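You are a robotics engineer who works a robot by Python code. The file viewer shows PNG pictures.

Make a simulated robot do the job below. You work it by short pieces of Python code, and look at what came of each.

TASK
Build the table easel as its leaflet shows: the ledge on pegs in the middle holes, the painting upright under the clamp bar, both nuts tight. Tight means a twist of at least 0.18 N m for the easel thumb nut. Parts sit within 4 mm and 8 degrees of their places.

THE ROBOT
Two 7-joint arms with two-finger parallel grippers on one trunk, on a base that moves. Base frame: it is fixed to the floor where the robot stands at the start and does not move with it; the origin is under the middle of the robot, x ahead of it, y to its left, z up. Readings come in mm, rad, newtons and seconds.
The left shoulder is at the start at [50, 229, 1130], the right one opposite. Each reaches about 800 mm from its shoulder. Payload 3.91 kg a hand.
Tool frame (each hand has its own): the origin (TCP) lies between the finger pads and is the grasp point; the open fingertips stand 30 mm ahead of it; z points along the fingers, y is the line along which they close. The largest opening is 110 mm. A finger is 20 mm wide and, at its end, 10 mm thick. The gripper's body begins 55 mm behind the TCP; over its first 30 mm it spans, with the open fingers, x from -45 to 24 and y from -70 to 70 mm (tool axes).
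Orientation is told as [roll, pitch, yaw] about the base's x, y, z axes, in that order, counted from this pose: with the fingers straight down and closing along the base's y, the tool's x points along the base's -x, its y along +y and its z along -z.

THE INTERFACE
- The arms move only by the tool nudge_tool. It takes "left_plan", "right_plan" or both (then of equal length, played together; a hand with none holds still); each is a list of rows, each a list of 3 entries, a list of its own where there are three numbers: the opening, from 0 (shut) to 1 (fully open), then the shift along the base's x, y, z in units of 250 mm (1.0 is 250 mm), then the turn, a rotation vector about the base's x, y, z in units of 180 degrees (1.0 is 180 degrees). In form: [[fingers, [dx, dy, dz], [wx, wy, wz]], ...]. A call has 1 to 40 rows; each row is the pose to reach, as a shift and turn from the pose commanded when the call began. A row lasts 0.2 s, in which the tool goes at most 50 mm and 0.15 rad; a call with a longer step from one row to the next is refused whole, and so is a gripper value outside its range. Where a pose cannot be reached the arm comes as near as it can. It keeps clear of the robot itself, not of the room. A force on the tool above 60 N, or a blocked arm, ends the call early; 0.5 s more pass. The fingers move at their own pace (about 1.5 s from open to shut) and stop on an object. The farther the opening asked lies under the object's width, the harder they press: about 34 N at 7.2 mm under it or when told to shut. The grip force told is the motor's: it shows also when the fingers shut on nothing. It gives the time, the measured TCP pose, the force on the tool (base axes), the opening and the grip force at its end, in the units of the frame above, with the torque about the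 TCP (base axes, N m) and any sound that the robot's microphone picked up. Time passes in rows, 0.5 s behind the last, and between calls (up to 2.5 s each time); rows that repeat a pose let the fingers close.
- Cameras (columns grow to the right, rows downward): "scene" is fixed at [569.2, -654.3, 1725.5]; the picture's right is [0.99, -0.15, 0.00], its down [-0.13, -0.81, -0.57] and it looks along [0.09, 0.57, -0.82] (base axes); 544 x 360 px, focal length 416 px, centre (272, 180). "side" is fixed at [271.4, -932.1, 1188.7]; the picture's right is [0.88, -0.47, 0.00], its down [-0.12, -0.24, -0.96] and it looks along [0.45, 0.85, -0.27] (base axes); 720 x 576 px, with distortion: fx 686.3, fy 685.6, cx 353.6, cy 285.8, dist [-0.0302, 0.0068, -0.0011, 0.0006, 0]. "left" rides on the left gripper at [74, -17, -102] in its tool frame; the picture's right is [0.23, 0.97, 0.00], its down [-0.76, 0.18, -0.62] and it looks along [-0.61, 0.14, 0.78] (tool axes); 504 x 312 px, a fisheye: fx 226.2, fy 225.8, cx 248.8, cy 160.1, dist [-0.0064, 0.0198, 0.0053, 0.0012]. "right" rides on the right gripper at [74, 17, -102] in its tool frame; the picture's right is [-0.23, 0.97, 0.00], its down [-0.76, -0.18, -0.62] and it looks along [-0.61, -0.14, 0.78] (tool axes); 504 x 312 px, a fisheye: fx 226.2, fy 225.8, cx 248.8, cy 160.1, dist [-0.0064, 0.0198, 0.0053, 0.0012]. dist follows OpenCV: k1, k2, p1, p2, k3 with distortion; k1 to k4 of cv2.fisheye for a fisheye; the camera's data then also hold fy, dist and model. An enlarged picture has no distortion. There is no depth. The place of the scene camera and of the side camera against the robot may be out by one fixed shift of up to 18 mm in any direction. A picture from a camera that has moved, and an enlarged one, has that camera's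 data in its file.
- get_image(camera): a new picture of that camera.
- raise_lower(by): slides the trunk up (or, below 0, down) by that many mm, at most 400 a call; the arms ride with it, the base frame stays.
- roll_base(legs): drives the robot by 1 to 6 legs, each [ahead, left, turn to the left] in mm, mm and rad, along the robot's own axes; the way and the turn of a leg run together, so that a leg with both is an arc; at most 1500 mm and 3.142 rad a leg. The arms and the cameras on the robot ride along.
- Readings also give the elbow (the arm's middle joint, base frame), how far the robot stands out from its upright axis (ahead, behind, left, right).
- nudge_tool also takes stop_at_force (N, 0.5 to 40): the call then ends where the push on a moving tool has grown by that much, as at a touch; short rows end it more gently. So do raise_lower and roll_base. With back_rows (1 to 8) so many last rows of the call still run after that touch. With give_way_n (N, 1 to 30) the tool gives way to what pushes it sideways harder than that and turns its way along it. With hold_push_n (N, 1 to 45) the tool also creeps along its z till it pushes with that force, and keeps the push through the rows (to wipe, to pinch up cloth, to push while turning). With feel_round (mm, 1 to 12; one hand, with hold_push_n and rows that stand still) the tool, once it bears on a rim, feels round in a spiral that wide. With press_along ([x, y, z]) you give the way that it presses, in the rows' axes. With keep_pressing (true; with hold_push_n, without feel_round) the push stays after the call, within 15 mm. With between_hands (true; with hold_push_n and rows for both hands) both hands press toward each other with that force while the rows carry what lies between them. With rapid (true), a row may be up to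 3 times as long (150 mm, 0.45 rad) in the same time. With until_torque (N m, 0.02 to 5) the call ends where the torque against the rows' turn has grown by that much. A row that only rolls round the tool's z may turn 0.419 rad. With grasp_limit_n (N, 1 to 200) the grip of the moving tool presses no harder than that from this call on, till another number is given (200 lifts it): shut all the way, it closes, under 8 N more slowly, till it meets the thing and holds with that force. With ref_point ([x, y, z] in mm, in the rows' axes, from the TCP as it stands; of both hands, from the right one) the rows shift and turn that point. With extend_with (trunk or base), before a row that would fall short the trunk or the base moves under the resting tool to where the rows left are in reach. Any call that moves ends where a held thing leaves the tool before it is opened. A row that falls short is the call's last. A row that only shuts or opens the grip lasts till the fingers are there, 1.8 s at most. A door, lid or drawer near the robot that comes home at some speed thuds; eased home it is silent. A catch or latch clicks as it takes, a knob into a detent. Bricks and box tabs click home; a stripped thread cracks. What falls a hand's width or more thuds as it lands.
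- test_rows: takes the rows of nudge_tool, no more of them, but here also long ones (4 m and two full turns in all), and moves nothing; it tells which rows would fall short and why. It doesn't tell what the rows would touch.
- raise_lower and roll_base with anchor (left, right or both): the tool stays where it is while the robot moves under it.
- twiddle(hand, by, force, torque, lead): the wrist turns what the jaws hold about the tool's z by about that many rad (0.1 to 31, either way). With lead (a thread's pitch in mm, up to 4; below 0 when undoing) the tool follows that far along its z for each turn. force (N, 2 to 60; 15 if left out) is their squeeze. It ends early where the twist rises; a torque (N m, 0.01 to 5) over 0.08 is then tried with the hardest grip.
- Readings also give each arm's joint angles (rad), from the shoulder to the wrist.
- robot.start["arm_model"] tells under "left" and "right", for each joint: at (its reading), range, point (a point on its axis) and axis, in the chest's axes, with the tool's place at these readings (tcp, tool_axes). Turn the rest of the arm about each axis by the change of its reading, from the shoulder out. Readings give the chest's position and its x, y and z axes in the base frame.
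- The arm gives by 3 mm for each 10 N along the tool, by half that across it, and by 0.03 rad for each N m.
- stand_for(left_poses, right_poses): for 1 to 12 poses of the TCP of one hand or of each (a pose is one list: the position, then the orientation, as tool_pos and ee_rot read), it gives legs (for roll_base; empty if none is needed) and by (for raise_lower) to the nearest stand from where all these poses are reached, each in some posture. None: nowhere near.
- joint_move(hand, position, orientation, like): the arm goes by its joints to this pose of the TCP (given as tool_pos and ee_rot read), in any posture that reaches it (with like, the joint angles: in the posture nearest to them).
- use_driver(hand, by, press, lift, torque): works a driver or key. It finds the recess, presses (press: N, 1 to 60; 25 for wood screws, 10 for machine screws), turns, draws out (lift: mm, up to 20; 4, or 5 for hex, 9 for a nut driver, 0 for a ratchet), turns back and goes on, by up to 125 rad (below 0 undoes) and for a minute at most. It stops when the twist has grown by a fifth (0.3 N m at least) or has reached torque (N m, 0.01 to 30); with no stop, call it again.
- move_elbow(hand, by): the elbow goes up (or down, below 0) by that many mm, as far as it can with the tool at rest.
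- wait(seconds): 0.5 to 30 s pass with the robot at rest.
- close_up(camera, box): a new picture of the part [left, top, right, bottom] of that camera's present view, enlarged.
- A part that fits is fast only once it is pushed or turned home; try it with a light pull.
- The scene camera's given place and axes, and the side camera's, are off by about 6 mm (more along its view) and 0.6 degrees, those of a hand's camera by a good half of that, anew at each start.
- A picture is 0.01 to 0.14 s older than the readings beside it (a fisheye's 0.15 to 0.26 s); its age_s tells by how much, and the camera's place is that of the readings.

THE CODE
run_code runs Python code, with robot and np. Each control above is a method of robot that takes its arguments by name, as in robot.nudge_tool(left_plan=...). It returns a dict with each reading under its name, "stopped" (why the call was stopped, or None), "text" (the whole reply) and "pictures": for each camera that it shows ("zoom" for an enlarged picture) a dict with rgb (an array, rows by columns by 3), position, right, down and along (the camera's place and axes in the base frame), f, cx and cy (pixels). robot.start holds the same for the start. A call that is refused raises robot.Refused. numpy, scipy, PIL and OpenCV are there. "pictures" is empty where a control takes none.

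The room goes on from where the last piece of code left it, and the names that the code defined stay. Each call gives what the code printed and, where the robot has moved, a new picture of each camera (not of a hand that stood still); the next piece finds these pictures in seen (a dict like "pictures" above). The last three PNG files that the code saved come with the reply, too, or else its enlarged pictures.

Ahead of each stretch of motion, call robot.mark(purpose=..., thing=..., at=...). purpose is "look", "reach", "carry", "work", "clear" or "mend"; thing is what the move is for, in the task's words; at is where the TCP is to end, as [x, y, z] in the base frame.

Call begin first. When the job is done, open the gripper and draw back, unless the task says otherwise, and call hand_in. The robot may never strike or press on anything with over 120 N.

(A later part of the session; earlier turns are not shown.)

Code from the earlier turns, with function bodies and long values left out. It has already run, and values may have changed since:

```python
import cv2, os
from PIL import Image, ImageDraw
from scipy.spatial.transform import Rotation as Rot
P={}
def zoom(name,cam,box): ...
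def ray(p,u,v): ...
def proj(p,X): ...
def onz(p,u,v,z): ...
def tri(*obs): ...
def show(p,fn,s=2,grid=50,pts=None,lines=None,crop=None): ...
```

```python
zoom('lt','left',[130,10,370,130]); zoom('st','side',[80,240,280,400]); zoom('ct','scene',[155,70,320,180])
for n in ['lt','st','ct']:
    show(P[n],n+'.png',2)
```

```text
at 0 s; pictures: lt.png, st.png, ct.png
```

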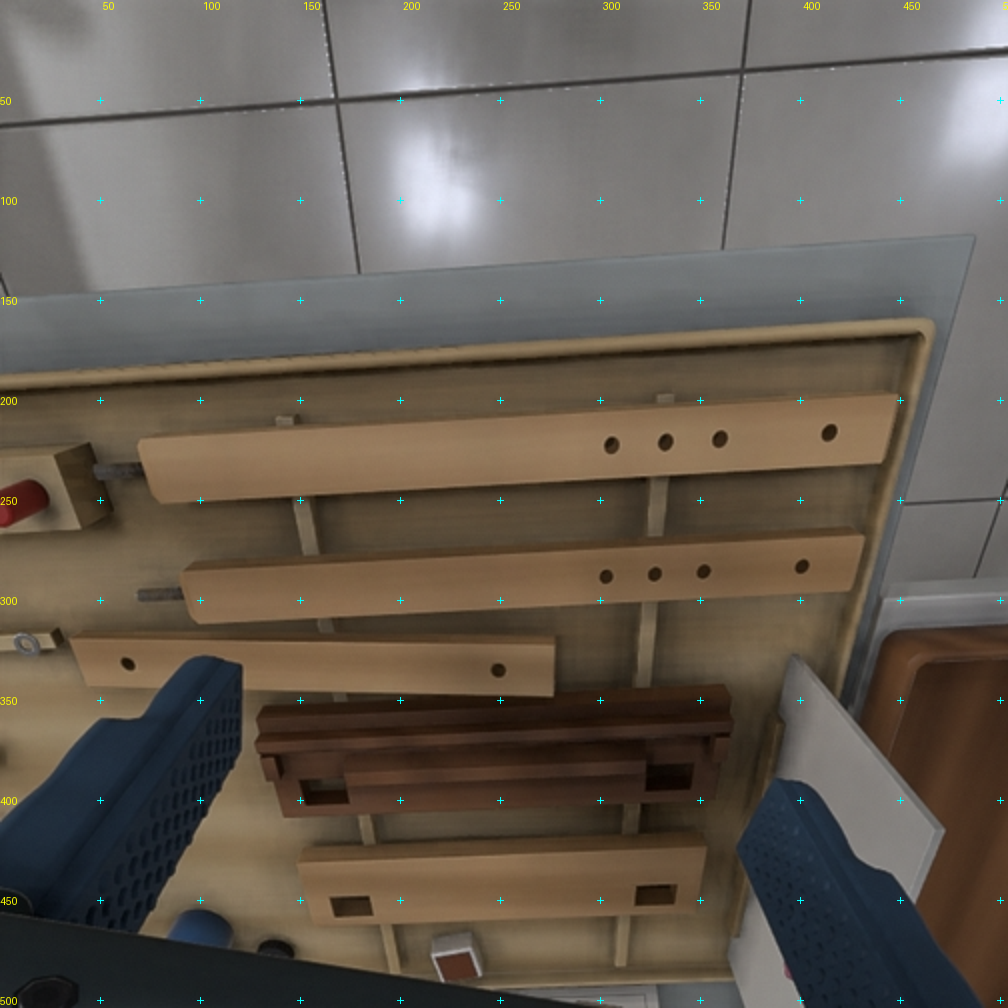

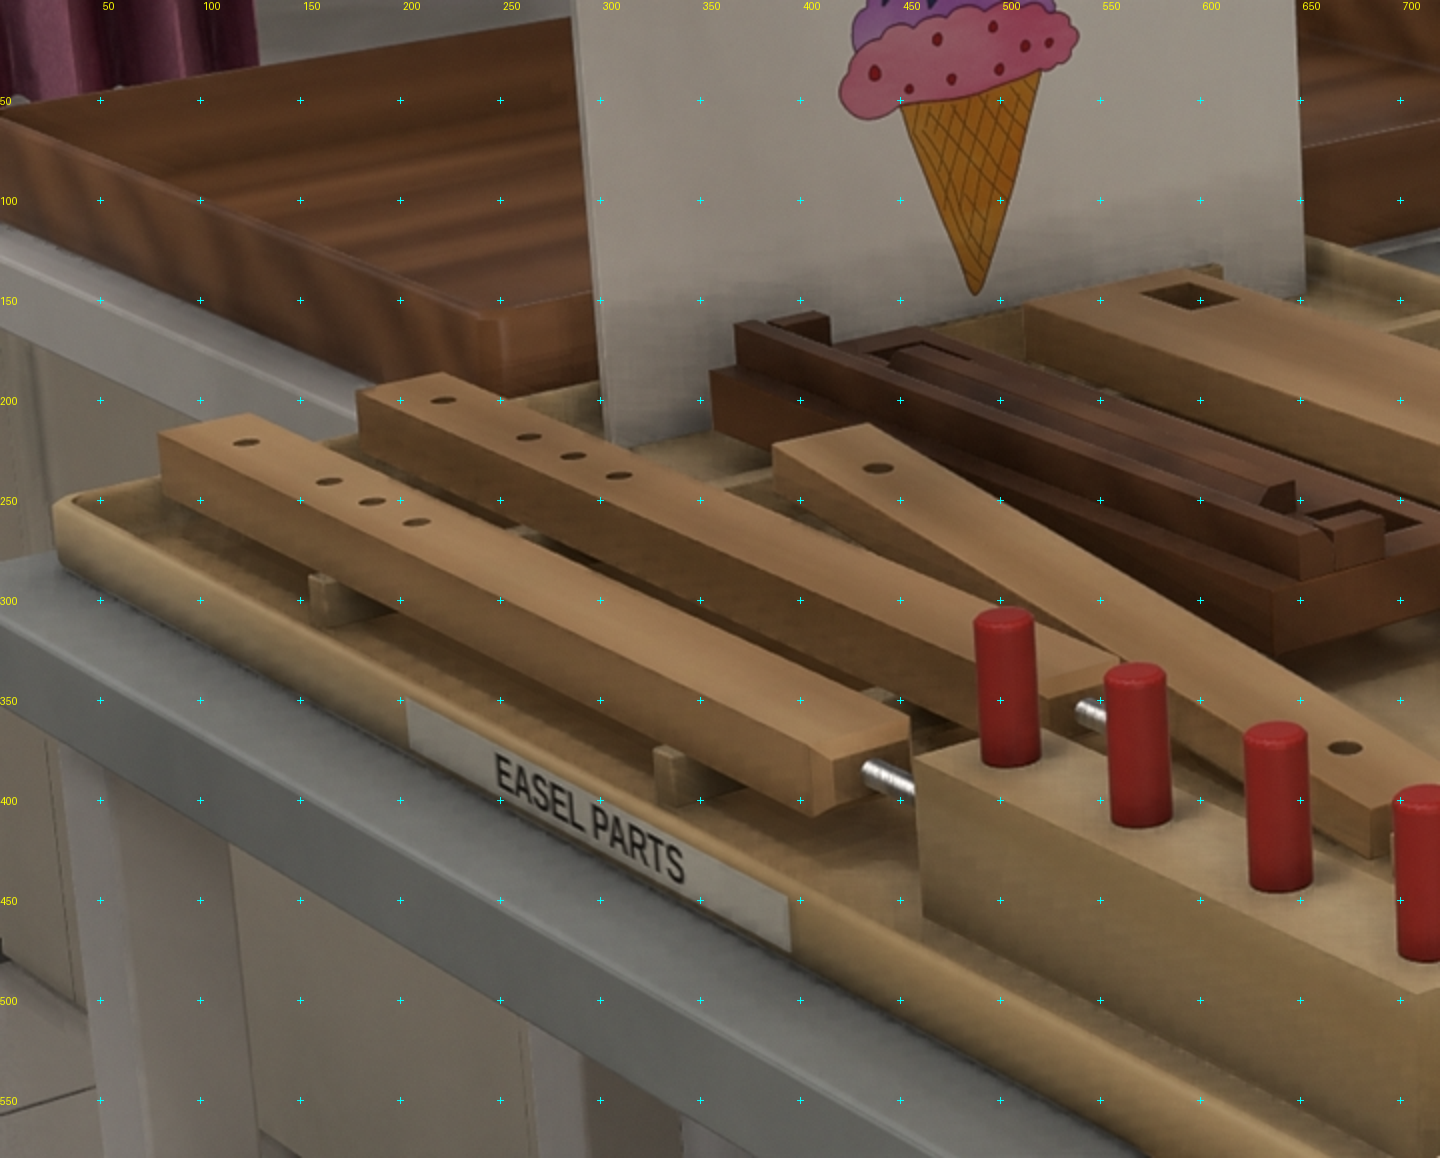

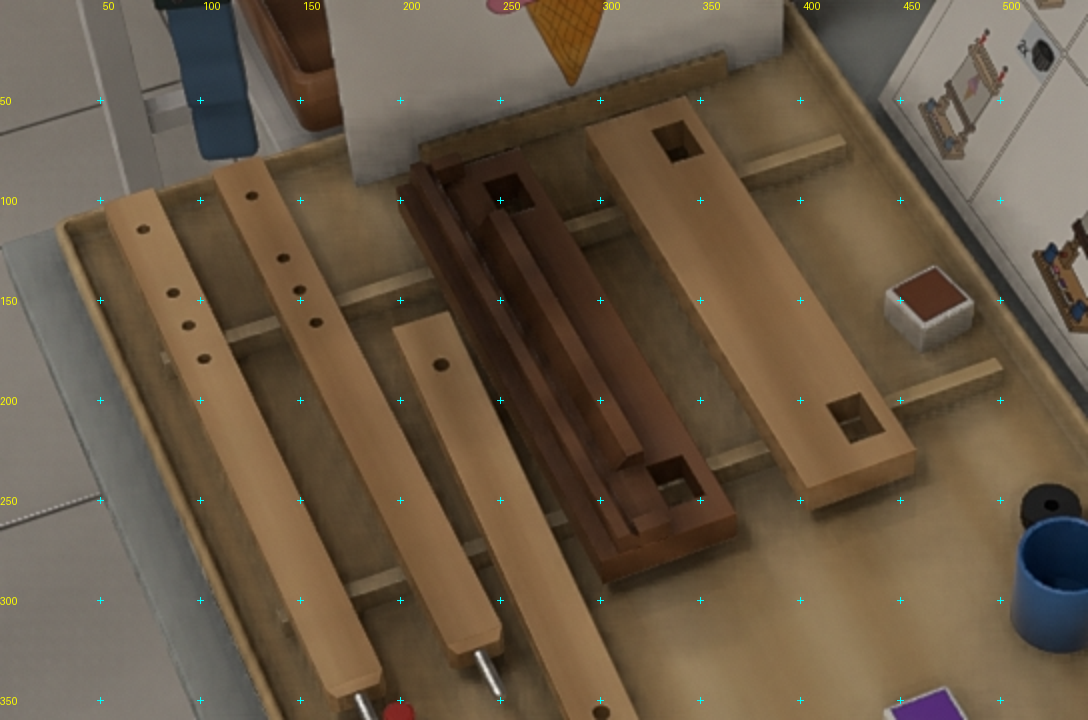

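```python
zoom('lp','left',[50,40,180,150]); zoom('sp','side',[190,280,440,430]); zoom('cp','scene',[195,135,365,255])
for n in ['lp','sp','cp']:
    show(P[n],n+'.png',2)
```

```text
at 0 s; pictures: lp.png, sp.png, cp.png
```

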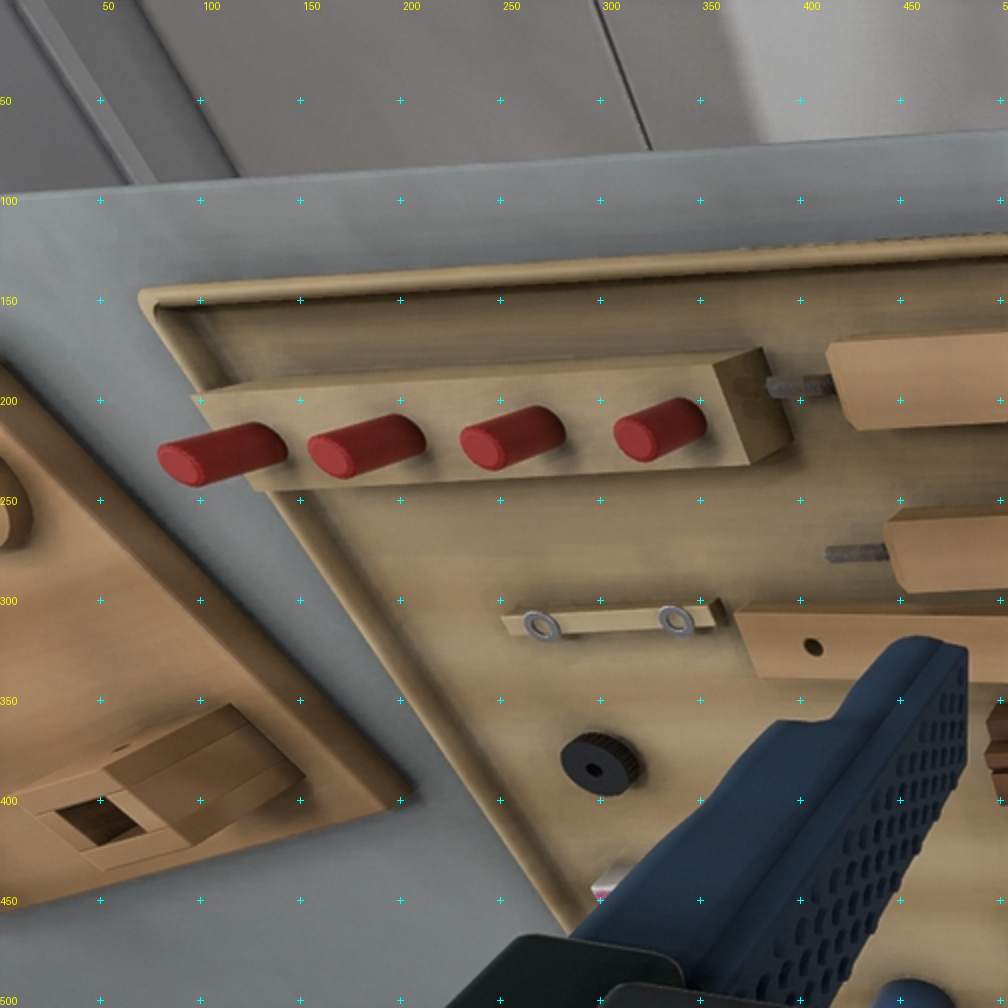

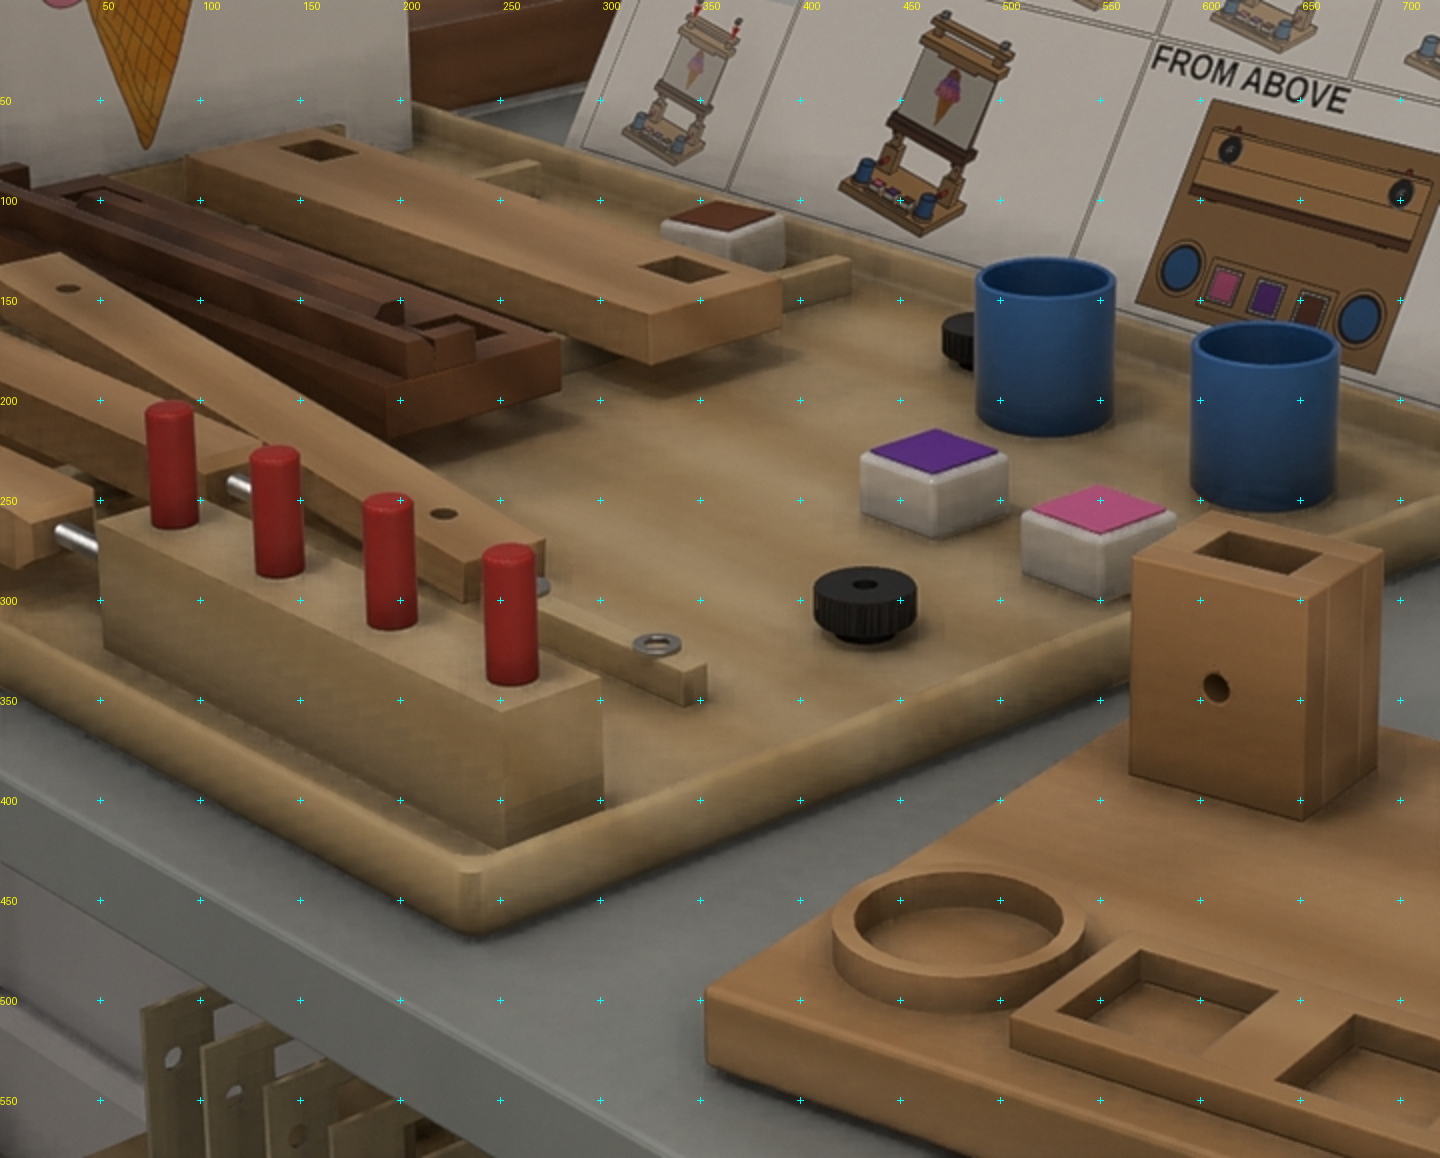

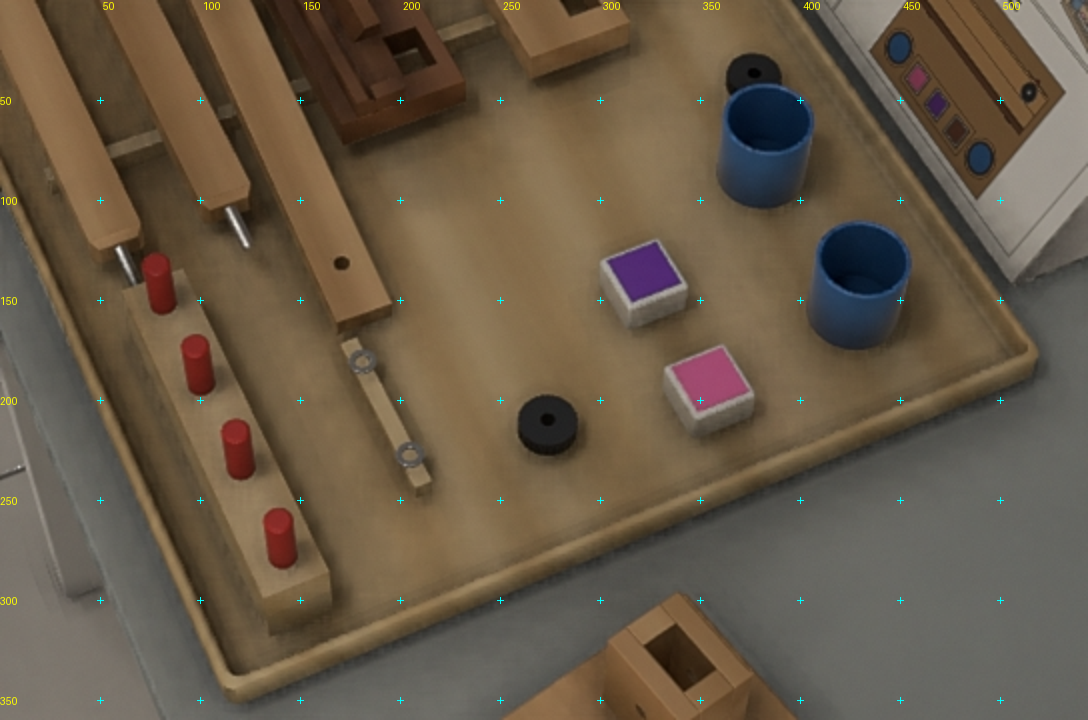

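```python
from scipy.optimize import least_squares
CAM={'s':'side','c':'scene','l':'left','r':'right'}
for n in P: P[n]['cam']=CAM[n[0]]
OBS={
'A0':dict(lt=(829,432),st=(246,442),ct=(143,229),rt2=(767,298)),
'A1':dict(lt=(720,439),st=(329,481),ct=(173,293),rt2=(635,355)),
'A2':dict(lt=(666,442),st=(372,501),ct=(189,325),rt2=(572,382)),
'A3':dict(lt=(612,445),st=(416,522),ct=(204,359),rt2=(512,408)),
'B0':dict(lt=(802,566),st=(443,400),ct=(252,195),rt2=(731,414)),
'B1':dict(lt=(704,571),st=(529,437),ct=(283,258),rt2=(609,462)),
'B2':dict(lt=(655,574),st=(573,456),ct=(299,290),rt2=(552,485)),
'B3':dict(lt=(606,576),st=(619,476),ct=(316,322),rt2=(497,508)),
'T1':dict(lt=(498,670),st=(878,468),ct=(441,365),rt2=(378,622),sp=(68,288)),
'T2':dict(lt=(128,664),st=(1345,747),ct=(601,712),lp=(813,647),sp=(444,513),cp=(342,263)),
'W1':dict(lp=(676,620),rt=(738,534),cp=(363,361)),
'W2':dict(lp=(541,626),rt=(522,617),cp=(410,455),sp=(657,644)),
'N1':dict(lp=(594,769),rt=(562,799),sp=(865,584),cp=(547,419)),
'P1':dict(lp=(181,463),rt=(309,600),sp=(509,553),cp=(278,520)),
'P2':dict(lp=(332,456),rt=(518,514),sp=(388,501),cp=(235,430)),
'P3':dict(lp=(483,445),sp=(275,455),cp=(195,345)),
'P4':dict(lp=(636,437),sp=(169,409),cp=(156,263)),
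'bFL':dict(sb=(57,478),cb=(169,287),rb=(581,303)),
'bFR':dict(sb=(1086,818),rb=(47,691),lb=(43,743)),
'bBR':dict(sb=(1336,467),cb=(935,524)),
'bBL':dict(rb=(937,630),lp=(387,810)),
'SLbl':dict(sb=(463,121),cb=(501,73),lp=(147,831),sp=(1228,531),cp=(674,622)),
'SLbr':dict(sb=(537,138),cb=(538,116),lp=(102,847),sp=(1324,553),cp=(716,671)),
'SLfr':dict(sb=(511,155),cb=(509,135),lp=(55,812),sp=(1290,575),cp=(684,692)),
'SLfl':dict(sb=(435,138),cb=(472,92),lp=(102,794),sp=(1194,552),cp=(643,643)),
'SRbl':dict(sb=(1114,271),cb=(814,427)),
'SRbr':dict(sb=(1210,293),cb=(856,476)),
'SRfr':dict(sb=(1191,316),cb=(828,502)),
'SRfl':dict(sb=(1093,293),cb=(784,452)),
'HL':dict(sb=(453,242),cb=(469,151),rb=(756,655),lp=(121,748),sp=(1216,688)),
'HR':dict(sb=(1119,413),cb=(776,511)),
'F1bl':dict(sb=(395,446),cb=(361,336),rb=(523,524)),
'F1br':dict(sb=(502,478),cb=(408,396),rb=(458,569)),
'F1fl':dict(sb=(329,497),cb=(301,381),rb=(455,471)),
'F2bl':dict(sb=(560,496),cb=(433,428),rb=(422,592)),
'F2br':dict(sb=(676,531),cb=(481,490),rb=(361,633)),
'F2fl':dict(sb=(499,547),cb=(372,475)),
'F3bl':dict(sb=(738,550),cb=(508,523),rb=(328,654)),
'F3br':dict(sb=(863,587),cb=(559,588),rb=(269,693)),
'F3fl':dict(sb=(680,604),cb=(446,573),rb=(259,608)),
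'F3fr':dict(sb=(811,646),cb=(497,641),rb=(201,648)),
'CLc':dict(lt=(656,895),st=(1190,296),ct=(678,141),rt2=(533,753),sp=(319,150)),
'CRc':dict(lt=(351,906),ct=(856,418),sp=(683,269)),
'brown':dict(lt=(458,967),ct=(929,293),sp=(719,215)),
'purple':dict(sp=(935,451),cp=(643,272)),
'pink':dict(sp=(1099,509),cp=(709,379)),
'cup1':dict(sp=(1046,276),cp=(768,118)),
'cup2':dict(sp=(1266,343),cp=(863,257)),
}
for k in OBS: OBS[k]={n:((u+.5)/2-.5,(v+.5)/2-.5) for n,(u,v) in OBS[k].items()}
CP={c:np.zeros(6) for c in ['side','scene','left','right']}
def cor(p,cp=None):
    cp=(cp or CP)[p['cam']]
    A=np.stack([p['right'],p['down'],p['along']],1)
    A2=A@Rot.from_rotvec(cp[3:]).as_matrix()
    q=dict(p); q['position']=np.array(p['position'])+A@cp[:3]; q['right'],q['down'],q['along']=A2.T
    return q
XP={}
PRI=[]  # extra residual functions of (X dict, cp)
def ba(verbose=True):
    global CP,XP
    keys=list(OBS); cams=['side','scene','left','right']
    X0=[XP[k] if k in XP else tri(*[(cor(P[n]),u,v) for n,(u,v) in OBS[k].items()])[0] for k in keys]
    names=sorted({n for k in keys for n in OBS[k]})
    idx={n:[i for i,k in enumerate(keys) if n in OBS[k]] for n in names}
    rays={}
    for n in names:
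        p=P[n];A=np.stack([p['right'],p['down'],p['along']],1)
        rays[n]=np.array([A.T@ray(p,*OBS[keys[i]][n])[1] for i in idx[n]])
    Aof={c:np.stack([robot.start['pictures'][c][a] for a in ['right','down','along']],1) for c in cams}
    def res(x,det=False):
        cp={c:x[6*i:6*i+6] for i,c in enumerate(cams)}; sh=x[24:27]; X=x[27:].reshape(-1,3); out=[];D={}
        for n in names:
            q=cor(P[n],cp);A=np.stack([q['right'],q['down'],q['along']],1)
            c=(X[idx[n]]-q['position'])@A; L=np.linalg.norm(c,axis=1)[:,None]
            e=(c/L-rays[n])*L
            sig=np.maximum(L*(0.0006 if P[n]['cam'] in('side','scene') else 0.0012),0.3)
            out.append((e/sig).ravel()); D[n]=np.linalg.norm(e,axis=1)
        for c in cams:
            if c in('side','scene'):
                out.append((cp[c][:3]-Aof[c].T@sh)/np.array([3.5,3.5,6])); out.append(cp[c][3:]/np.radians(.4))
            else: out.append(cp[c][:3]/2); out.append(cp[c][3:]/np.radians(.22))
        out.append(sh/8)
        Xd=dict(zip(keys,X))
        for f in PRI: out.append(np.atleast_1d(f(Xd,cp)))
        return D if det else np.concatenate(out)
    x0=np.concatenate([np.concatenate([CP[c] for c in cams]),np.zeros(3),np.ravel(X0)])
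    s=least_squares(res,x0,x_scale='jac',loss='soft_l1')
    CP={c:s.x[6*i:6*i+6] for i,c in enumerate(cams)}; XP=dict(zip(keys,s.x[27:].reshape(-1,3)))
    D=res(s.x,True)
    print('cost',s.cost,'shift',s.x[24:27])
    for c in cams: print(c,CP[c][:3],np.degrees(CP[c][3:]))
    if verbose:
        for i,k in enumerate(keys): print(k,XP[k],{n:round(float(D[n][idx[n].index(i)]),1) for n in OBS[k]})
def level(ks,s=0.4):
    return lambda X,cp:(np.array([X[k][2] for k in ks])-np.mean([X[k][2] for k in ks]))/s
PRI=[level(['A0','A1','A2','A3','B0','B1','B2','B3']),level(['P1','P2','P3','P4']),level(['bFL','bFR','bBR','bBL'],.7),level([k for k in OBS if k[0]=='S']),level([k for k in OBS if k[0]=='F']),level(['brown','purple','pink']),level(['HL','HR'])]
ba()
```

```text
cost 20.841342283024552 shift [ 8.37  5.43 -5.92]
side [ 4.02  4.72 10.48] [-0.16  0.01 -0.04]
scene [ 9.53 -3.02  9.4 ] [ 0.42  0.43 -0.07]
left [-1.33  0.37  1.07] [ 0.14  0.01 -0.02]
right [ 0.25 -0.77 -2.71] [ 0.06 -0.02 -0.17]
A0 [443.11 292.07 830.5 ] {'lt': 0.1, 'st': 0.0, 'ct': 0.1, 'rt2': 0.2}
A1 [455.51 249.65 830.45] {'lt': 0.1, 'st': 0.1, 'ct': 0.2, 'rt2': 0.2}
A2 [461.68 228.44 830.44] {'lt': 0.1, 'st': 0.1, 'ct': 0.2, 'rt2': 0.1}
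A3 [467.74 207.09 830.42] {'lt': 0.1, 'st': 0.1, 'ct': 0.2, 'rt2': 0.2}
B0 [493.51 306.8  830.51] {'lt': 0.1, 'st': 0.1, 'ct': 0.2, 'rt2': 0.2}
B1 [505.68 264.18 830.44] {'lt': 0.1, 'st': 0.1, 'ct': 0.2, 'rt2': 0.1}
B2 [511.88 242.9  830.46] {'lt': 0.1, 'st': 0.1, 'ct': 0.3, 'rt2': 0.1}
B3 [518.02 221.48 830.5 ] {'lt': 0.1, 'st': 0.1, 'ct': 0.2, 'rt2': 0.4}
T1 [570.94 183.06 835.35] {'lt': 0.2, 'st': 0.1, 'ct': 0.1, 'rt2': 0.2, 'sp': 0.2}
T2 [618.71  -0.79 816.99] {'lt': 0.1, 'st': 0.1, 'ct': 0.2, 'lp': 0.1, 'sp': 0.1, 'cp': 0.1}
W1 [621.53 -51.74 813.29] {'lp': 0.1, 'rt': 0.1, 'cp': 0.2}
W2 [ 635.32 -101.73  813.31] {'lp': 0.1, 'rt': 0.2, 'cp': 0.1, 'sp': 0.1}
N1 [695.55 -94.44 815.41] {'lp': 0.1, 'rt': 0.2, 'sp': 0.2, 'cp': 0.2}
P1 [ 576.84 -154.91  865.46] {'lp': 0.2, 'rt': 0.2, 'sp': 0.2, 'cp': 0.2}
P2 [ 564.43 -111.34  865.53] {'lp': 0.2, 'rt': 0.5, 'sp': 0.2, 'cp': 0.3}
P3 [551.74 -67.84 865.43] {'lp': 0.4, 'sp': 0.3, 'cp': 0.3}
P4 [539.22 -24.26 865.57] {'lp': 0.3, 'sp': 0.3, 'cp': 0.4}
bFL [ 569.99 -273.98  814.13] {'sb': 0.2, 'cb': 1.4, 'rb': 0.6}
bFR [ 697.22 -512.11  814.11] {'sb': 0.1, 'rb': 0.3, 'lb': 0.2}
bBR [ 864.11 -422.93  814.64] {'sb': 0.3, 'cb': 0.3}
bBL [ 737.83 -185.59  814.41] {'rb': 0.1, 'lp': 0.1}
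SLbl [ 721.63 -224.03  868.5 ] {'sb': 0.2, 'cb': 0.2, 'lp': 0.1, 'sp': 0.0, 'cp': 0.4}
SLbr [ 733.23 -245.68  868.37] {'sb': 0.2, 'cb': 0.5, 'lp': 1.3, 'sp': 0.2, 'cp': 0.7}
SLfr [ 719.51 -252.96  868.41] {'sb': 0.1, 'cb': 0.1, 'lp': 0.5, 'sp': 0.0, 'cp': 0.3}
SLfl [ 707.8  -231.4   868.51] {'sb': 0.3, 'cb': 0.4, 'lp': 0.8, 'sp': 0.4, 'cp': 0.6}
SRbl [ 811.64 -392.9   868.48] {'sb': 0.3, 'cb': 0.3}
SRbr [ 822.73 -414.2   868.51] {'sb': 0.2, 'cb': 0.3}
SRfr [ 809.07 -421.97  868.42] {'sb': 0.1, 'cb': 0.1}
SRfl [ 797.46 -400.6   868.45] {'sb': 0.2, 'cb': 0.3}
HL [ 705.26 -246.4   842.66] {'sb': 0.1, 'cb': 0.6, 'rb': 0.2, 'lp': 0.7, 'sp': 0.3}
HR [ 794.78 -415.24  842.61] {'sb': 0.1, 'cb': 0.1}
F1bl [ 647.17 -313.05  822.72] {'sb': 0.1, 'cb': 0.2, 'rb': 0.2}
F1br [ 662.15 -340.77  822.68] {'sb': 0.1, 'cb': 0.3, 'rb': 0.3}
F1fl [ 619.41 -328.19  822.55] {'sb': 0.5, 'cb': 0.2, 'rb': 0.2}
F2bl [ 669.78 -355.71  822.76] {'sb': 0.3, 'cb': 0.2, 'rb': 0.2}
F2br [ 684.63 -383.47  822.68] {'sb': 0.1, 'cb': 0.2, 'rb': 0.3}
F2fl [ 642.14 -370.77  822.79] {'sb': 0.2, 'cb': 0.2}
F3bl [ 692.42 -398.13  822.7 ] {'sb': 0.2, 'cb': 0.3, 'rb': 0.2}
F3br [ 707.36 -426.1   822.75] {'sb': 0.1, 'cb': 0.2, 'rb': 0.4}
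F3fl [ 664.58 -413.27  822.88] {'sb': 0.2, 'cb': 0.2, 'rb': 0.2}
F3fr [ 679.76 -441.66  822.7 ] {'sb': 0.2, 'cb': 0.3, 'rb': 0.3}
CLc [693.69 313.13 831.06] {'lt': 0.0, 'st': 0.1, 'ct': 0.2, 'rt2': 0.2, 'sp': 0.1}
CRc [746.21 128.84 831.05] {'lt': 0.1, 'ct': 0.4, 'sp': 0.3}
brown [794.32 206.9  821.78] {'lt': 0.2, 'ct': 0.2, 'sp': 0.5}
purple [749.58 -29.37 821.7 ] {'sp': 0.2, 'cp': 0.2}
pink [766.8  -88.93 821.67] {'sp': 0.2, 'cp': 0.2}
cup1 [816.63  28.81 846.12] {'sp': 0.1, 'cp': 0.1}
cup2 [840.71 -52.24 845.35] {'sp': 0.2, 'cp': 0.2}
at 0 s; pictures: none, as the robot has not moved
```

```python
def H(u,v,s=2): return ((u+.5)/s-.5,(v+.5)/s-.5)
def T2(**kw):
    X,e=tri(*[(cor(P[n]),*H(*uv)) for n,uv in kw.items()]); return X,e
def Z2(n,u,v,z): return onz(cor(P[n]),*H(u,v),z)
def Rz(d): return Rot.from_euler('z',d,degrees=True).as_matrix()
d=(XP['A0']-XP['A3'])+(XP['B0']-XP['B3']); TY=np.degrees(np.arctan2(d[1],d[0]))-90; print('tray yaw',TY)
RT=Rz(TY)
uv=lambda X: RT.T@np.array(X)
for k in XP: print(k,uv(XP[k]),end='; ')
print()
def pr(n,r): print(n,uv(r[0]),r[1])
pr('A foot front top',T2(lt=(897,394),st=(157,434),ct=(106,201)))
pr('A foot back top',T2(lt=(883,461),st=(247,413),ct=(154,188),rt2=(836,294)))
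pr('B foot front top',T2(lt=(865,535),st=(355,391),ct=(213,171)))
pr('B foot back top',T2(lt=(850,590),st=(442,372),ct=(263,157)))
pr('A top end ft',T2(st=(832,761),ct=(335,697)))
pr('A top end bt',T2(st=(909,739),ct=(378,685)))
pr('A top sh bt',T2(st=(909,716),ct=(382,669)))
pr('A top sh ft',T2(st=(808,745),ct=(326,686)))
pr('B stud tip',T2(lt=(138,595),ct=(499,694),lp=(826,554),cp=(247,246)))
pr('B stud root',T2(ct=(479,652),st=(1080,711),cp=(229,208)))
pr('A stud tip',T2(lt=(95,472),lp=(768,387),rt2=(8,617)))
pr('T end f',T2(lt=(555,644),st=(772,446),ct=(392,328),rt2=(445,592)))
pr('T end b',T2(lt=(554,696),st=(868,423),ct=(448,311),rt2=(443,623)))
pr('T end2 f',T2(lp=(735,612),sp=(465,562),cp=(337,323)))
pr('T end2 b',T2(lp=(759,677),sp=(545,540),cp=(392,302)))
pr('clamp fl',T2(lt=(706,846),st=(1025,303),ct=(585,128)))
pr('clamp bl',T2(lt=(697,911),st=(1186,268),ct=(686,97)))
pr('clamp fr',T2(lt=(298,863),sp=(651,314),ct=(811,485)))
pr('clamp br',T2(lt=(313,925),sp=(781,279),ct=(915,451)))
pr('clamp fr bot',T2(sp=(652,365),ct=(812,508)))
pr('ledge fr',T2(lt=(256,721),sp=(386,385),ct=(603,560)))
pr('ledge br',T2(lt=(283,817),sp=(561,339),ct=(737,515)))
pr('ledge fr bot',T2(sp=(388,438),ct=(605,583)))
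pr('ledge fl',T2(lt=(729,699),st=(709,372),ct=(397,187)))
pr('ledge holeR',T2(lt=(324,792),ct=(675,480)))
pr('ledge holeL',T2(lt=(669,777),ct=(508,194)))
pr('table corner',T2(lt=(975,235),rt2=(895,57),ct=(3,246)))
pr('tray corner',T2(lp=(141,293),rt=(66,400),cp=(226,688),sp=(470,870)))
pr('paint bot front',T2(lt=(792,655),st=(606,449),ct=(355,186),rt2=(682,483)))
s0=robot.start['pictures']
for c in s0: s0[c]['cam']=c
for q in [(125,345),(130,278),(100,268)]: print('foot',onz(cor(s0['scene']),*q,30))
for q in [(720,208),(760,205),(800,245),(970,308)]: print('footL',Z2('lb',*q,30))
zoom('sq','side',[140,190,290,310]); zoom('cq','scene',[185,20,305,110]); zoom('cf','scene',[0,130,230,360])
for n,c in [('sq','side'),('cq','scene'),('cf','scene')]:
    P[n]['cam']=c; show(P[n],n+'.png',2)
```

```text
tray yaw 16.0962384109435
A0 [506.72 157.77 830.5 ]; A1 [506.87 113.57 830.45]; A2 [506.91  91.49 830.44]; A3 [506.82  69.29 830.42]; B0 [559.22 157.95 830.51]; B1 [559.1  113.63 830.44]; B2 [559.16  91.46 830.46]; B3 [559.12  69.17 830.5 ]; T1 [599.31  17.59 835.35]; T2 [ 594.23 -172.3   816.99]; W1 [ 582.82 -222.03  813.29]; W2 [ 582.21 -273.88  813.31]; N1 [ 642.1  -283.58  815.41]; P1 [ 511.28 -308.77  865.46]; P2 [ 511.43 -263.46  865.53]; P3 [ 511.31 -218.15  865.43]; P4 [ 511.35 -172.81  865.57]; bFL [ 471.68 -421.27  814.13]; bFR [ 527.9  -685.34  814.11]; bBR [ 712.97 -645.93  814.64]; bBL [ 657.45 -382.88  814.41]; SLbl [ 631.22 -415.32  868.5 ]; SLbr [ 636.37 -439.34  868.37]; SLfr [ 621.17 -442.53  868.41]; SLfl [ 615.9  -418.57  868.51]; SRbl [ 670.89 -602.53  868.48]; SRbr [ 675.64 -626.06  868.51]; SRfr [ 660.36 -629.74  868.42]; SRfl [ 655.13 -605.99  868.45]; HL [ 609.3  -432.27  842.66]; HR [ 648.5  -619.32  842.61]; F1bl [ 535.01 -480.2   822.72]; F1br [ 541.71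 -511.    822.68]; F1fl [ 504.14 -487.05  822.55]; F2bl [ 544.9  -527.46  822.76]; F2br [ 551.47 -558.25  822.68]; F2fl [ 514.17 -534.27  822.79]; F3bl [ 554.9  -574.49  822.7 ]; F3br [ 561.49 -605.51  822.75]; F3fl [ 523.95 -581.32  822.88]; F3fr [ 530.66 -612.81  822.7 ]; CLc [753.31 108.53 831.06]; CRc [752.67 -83.1  831.05]; brown [820.54 -21.44 821.78]; purple [ 712.06 -236.04  821.7 ]; pink [ 712.09 -298.04  821.67]; cup1 [ 792.61 -198.73  846.12]; cup2 [ 793.26 -283.28  845.35]; 
A foot front top [495.68 182.55 829.73] [0.9, 0.5, 1.3]
A foot back top [519.07 182.92 830.02] [0.6, 0.2, 0.8, 0.6]
B foot front top [547.87 183.01 829.51] [0.5, 0.4, 0.8]
B foot back top [571.79 182.3  829.77] [0.6, 0.7, 1.2]
A top end ft [ 497.37 -127.19  826.82] [0.5, 0.5]
A top end bt [ 514.88 -129.05  827.52] [0.1, 0.1]
A top sh bt [ 518.56 -123.94  830.22] [0.1, 0.1]
A top sh ft [ 495.37 -122.1   829.37] [0.2, 0.2]
B stud tip [ 558.29 -151.15  824.12] [0.2, 0.1, 0.2, 0.3]
B stud root [ 559.06 -126.13  821.63] [0.2, 0.3, 0.1]
A stud tip [ 507.47 -152.77  820.97] [0.6, 0.6, 1.2]
T end f [587.64  44.21 838.92] [1.5, 1.7, 0.9, 3.7]
T end b [613.41  44.97 837.91] [0.2, 0.3, 0.6, 1.0]
T end2 f [ 580.72 -198.63  813.67] [0.3, 0.4, 0.4]
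T end2 b [ 606.49 -199.42  813.9 ] [0.3, 0.3, 0.4]
clamp fl [717.15 134.88 830.67] [0.4, 0.5, 0.3]
clamp bl [769.98 135.72 830.08] [0.9, 1.2, 0.3]
clamp fr [ 718.23 -109.09  830.19] [0.8, 0.2, 0.8]
clamp br [ 767.86 -110.66  830.78] [0.1, 0.1, 0.1]
clamp fr bot [ 719.86 -107.71  813.65] [0.6, 0.6]
ledge fr [ 622.26 -109.57  830.79] [0.4, 0.4, 0.2]
ledge br [ 683.46 -110.3   830.35] [0.2, 0.3, 0.4]
ledge fr bot [ 622.17 -109.49  815.03] [0.3, 0.3]
ledge fl [622.19 134.77 830.61] [0.9, 0.8, 0.1]
ledge holeR [667.13 -82.9  831.5 ] [0.1, 0.1]
ledge holeL [667.08 108.03 831.82] [0.1, 0.1]
table corner [447.78 212.88 795.13] [0.6, 0.3, 0.7]
tray corner [ 472.97 -341.92  812.69] [1.0, 1.3, 1.0, 0.2]
paint bot front [611.91 172.77 803.78] [0.6, 1.2, 0.7, 1.1]
foot [  92.21 -153.31   30.  ]
foot [100.69 121.87  30.  ]
foot [-28.88 187.94  30.  ]
footL [  85.47 -223.43   30.  ]
footL [  69.46 -166.01   30.  ]
footL [  89.83 -106.47   30.  ]
footL [ 85.51 163.05  30.  ]
at 0 s; pictures: sq.png, cq.png, cf.png
```

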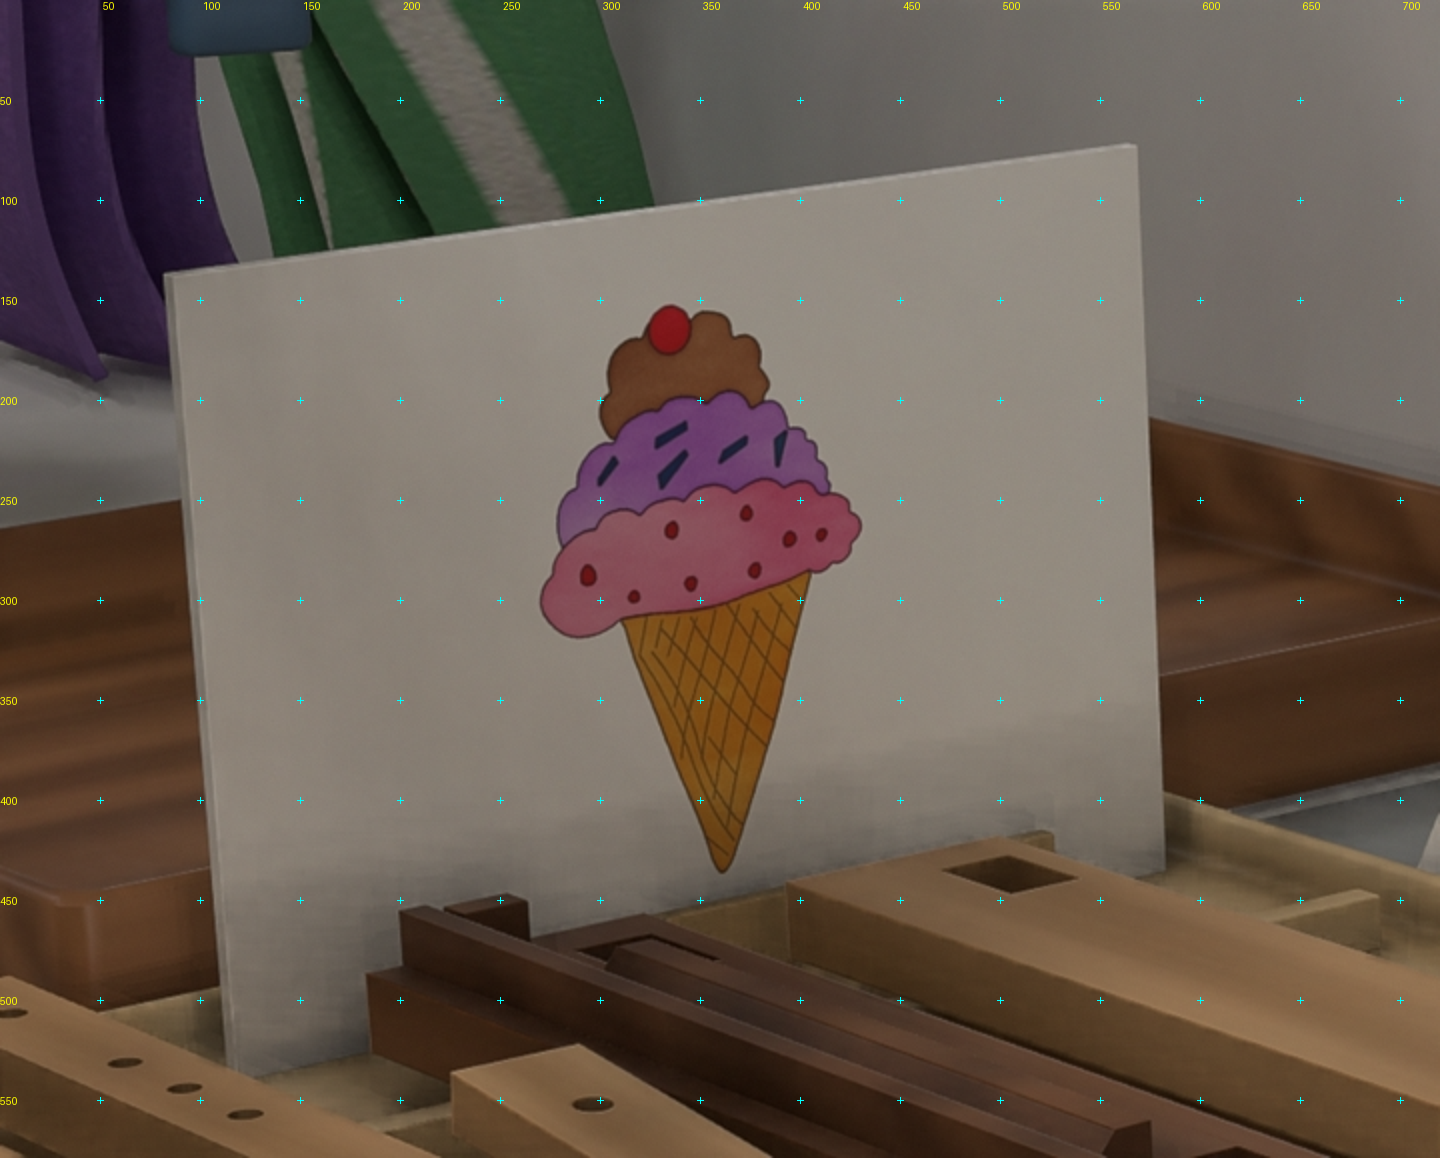

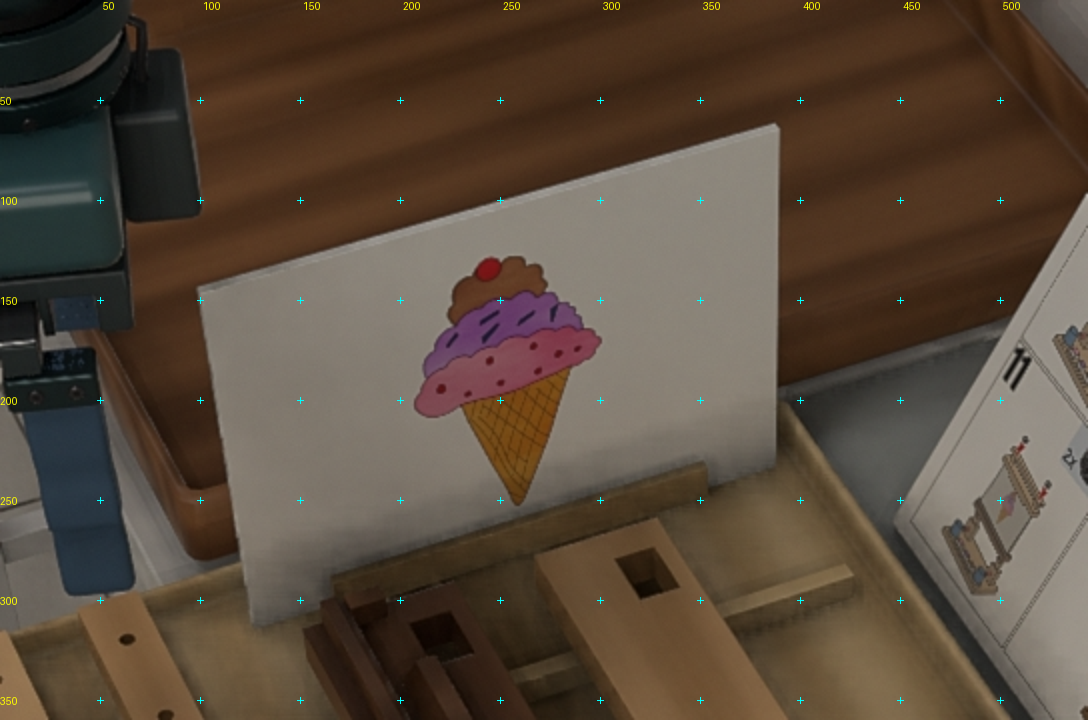

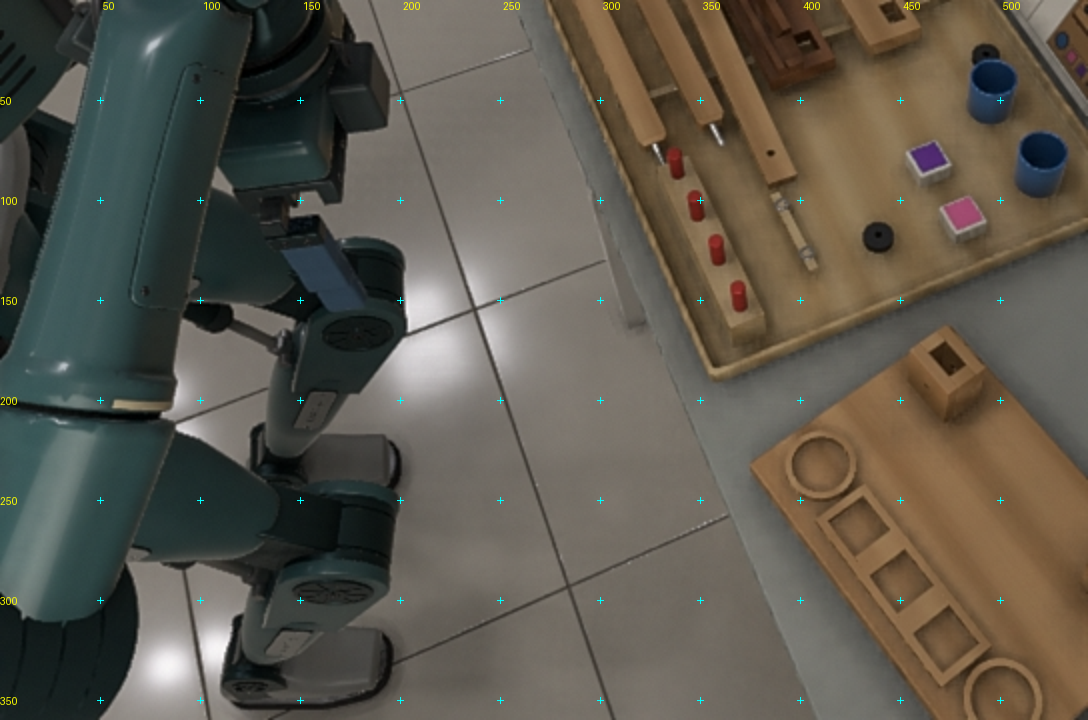

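```python
print('knee hub',T2(cf=(335,593),lb=(717,105)))
print('knee front',T2(cf=(393,560),lb=(722,208)))
pr('paint top front',T2(sq=(172,275),cq=(199,292),lt=(936,833)))
pr('paint top back',T2(sq=(1137,147),cq=(780,130)))
pr('paint bot back',T2(sq=(1165,870),cq=(776,466)))
pr('paint bot front',T2(sq=(233,1081),cq=(251,626)))
# shelf: corner seen from right camera and side camera
zoom('ss','side',[130,400,350,576]); P['ss']['cam']='side'; show(P['ss'],'ss.png',2)
print(robot.start['text'])
```

```text
knee hub (array([ 104.96, -136.71,  295.84]), [0.3, 0.3])
knee front (array([ 175.62, -122.97,  330.71]), [0.6, 0.6])
paint top front [611.98 172.12 963.83] [0.5, 0.6, 1.1]
paint top back [837.6  171.26 963.65] [0.3, 0.3]
paint bot back [838.15 171.7  803.49] [0.2, 0.2]
paint bot front [611.71 173.57 802.58] [0.4, 0.4]
clock: 0.0
left_tool_pos: [506.0, 167.3, 1068.8]
left_ee_rot: [0.0, -0.001, 0.001]
left_force: [0.5, 0.1, -0.6]
left_ft_torque: [-0.02, 0.0, -0.01]
left_finger_gap: 110.0
left_grip_force: 0.0
left_joint angles: [1.852, 0.599, -1.578, 1.485, -1.351, 1.74, -2.236]
left_elbow: [307.3, 386.0, 1202.2]
right_tool_pos: [365.4, -202.5, 1122.2]
right_ee_rot: [0.0, 0.0, 0.0]
right_force: [-0.5, -0.1, 0.6]
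right_ft_torque: [0.02, -0.01, 0.0]
right_finger_gap: 110.0
right_grip_force: 0.0
right_joint angles: [1.758, 0.855, -1.157, 1.995, -1.203, 2.011, -1.892]
right_elbow: [262.6, -449.9, 1177.0]
trunk travel left (down, up): [-350.0, 153.0]
robot x, y, heading: [-0.3, -2.3, 0.001]
stands out: [552.0, 295.0, 449.0, 519.0]
chest position: [0.3, -0.1, 1129.7]
chest axes: [[1.0, 0.0, 0.0], [0.0, 1.0, 0.0], [0.0, 0.0, 1.0]]
at 0 s; pictures: ss.png
```

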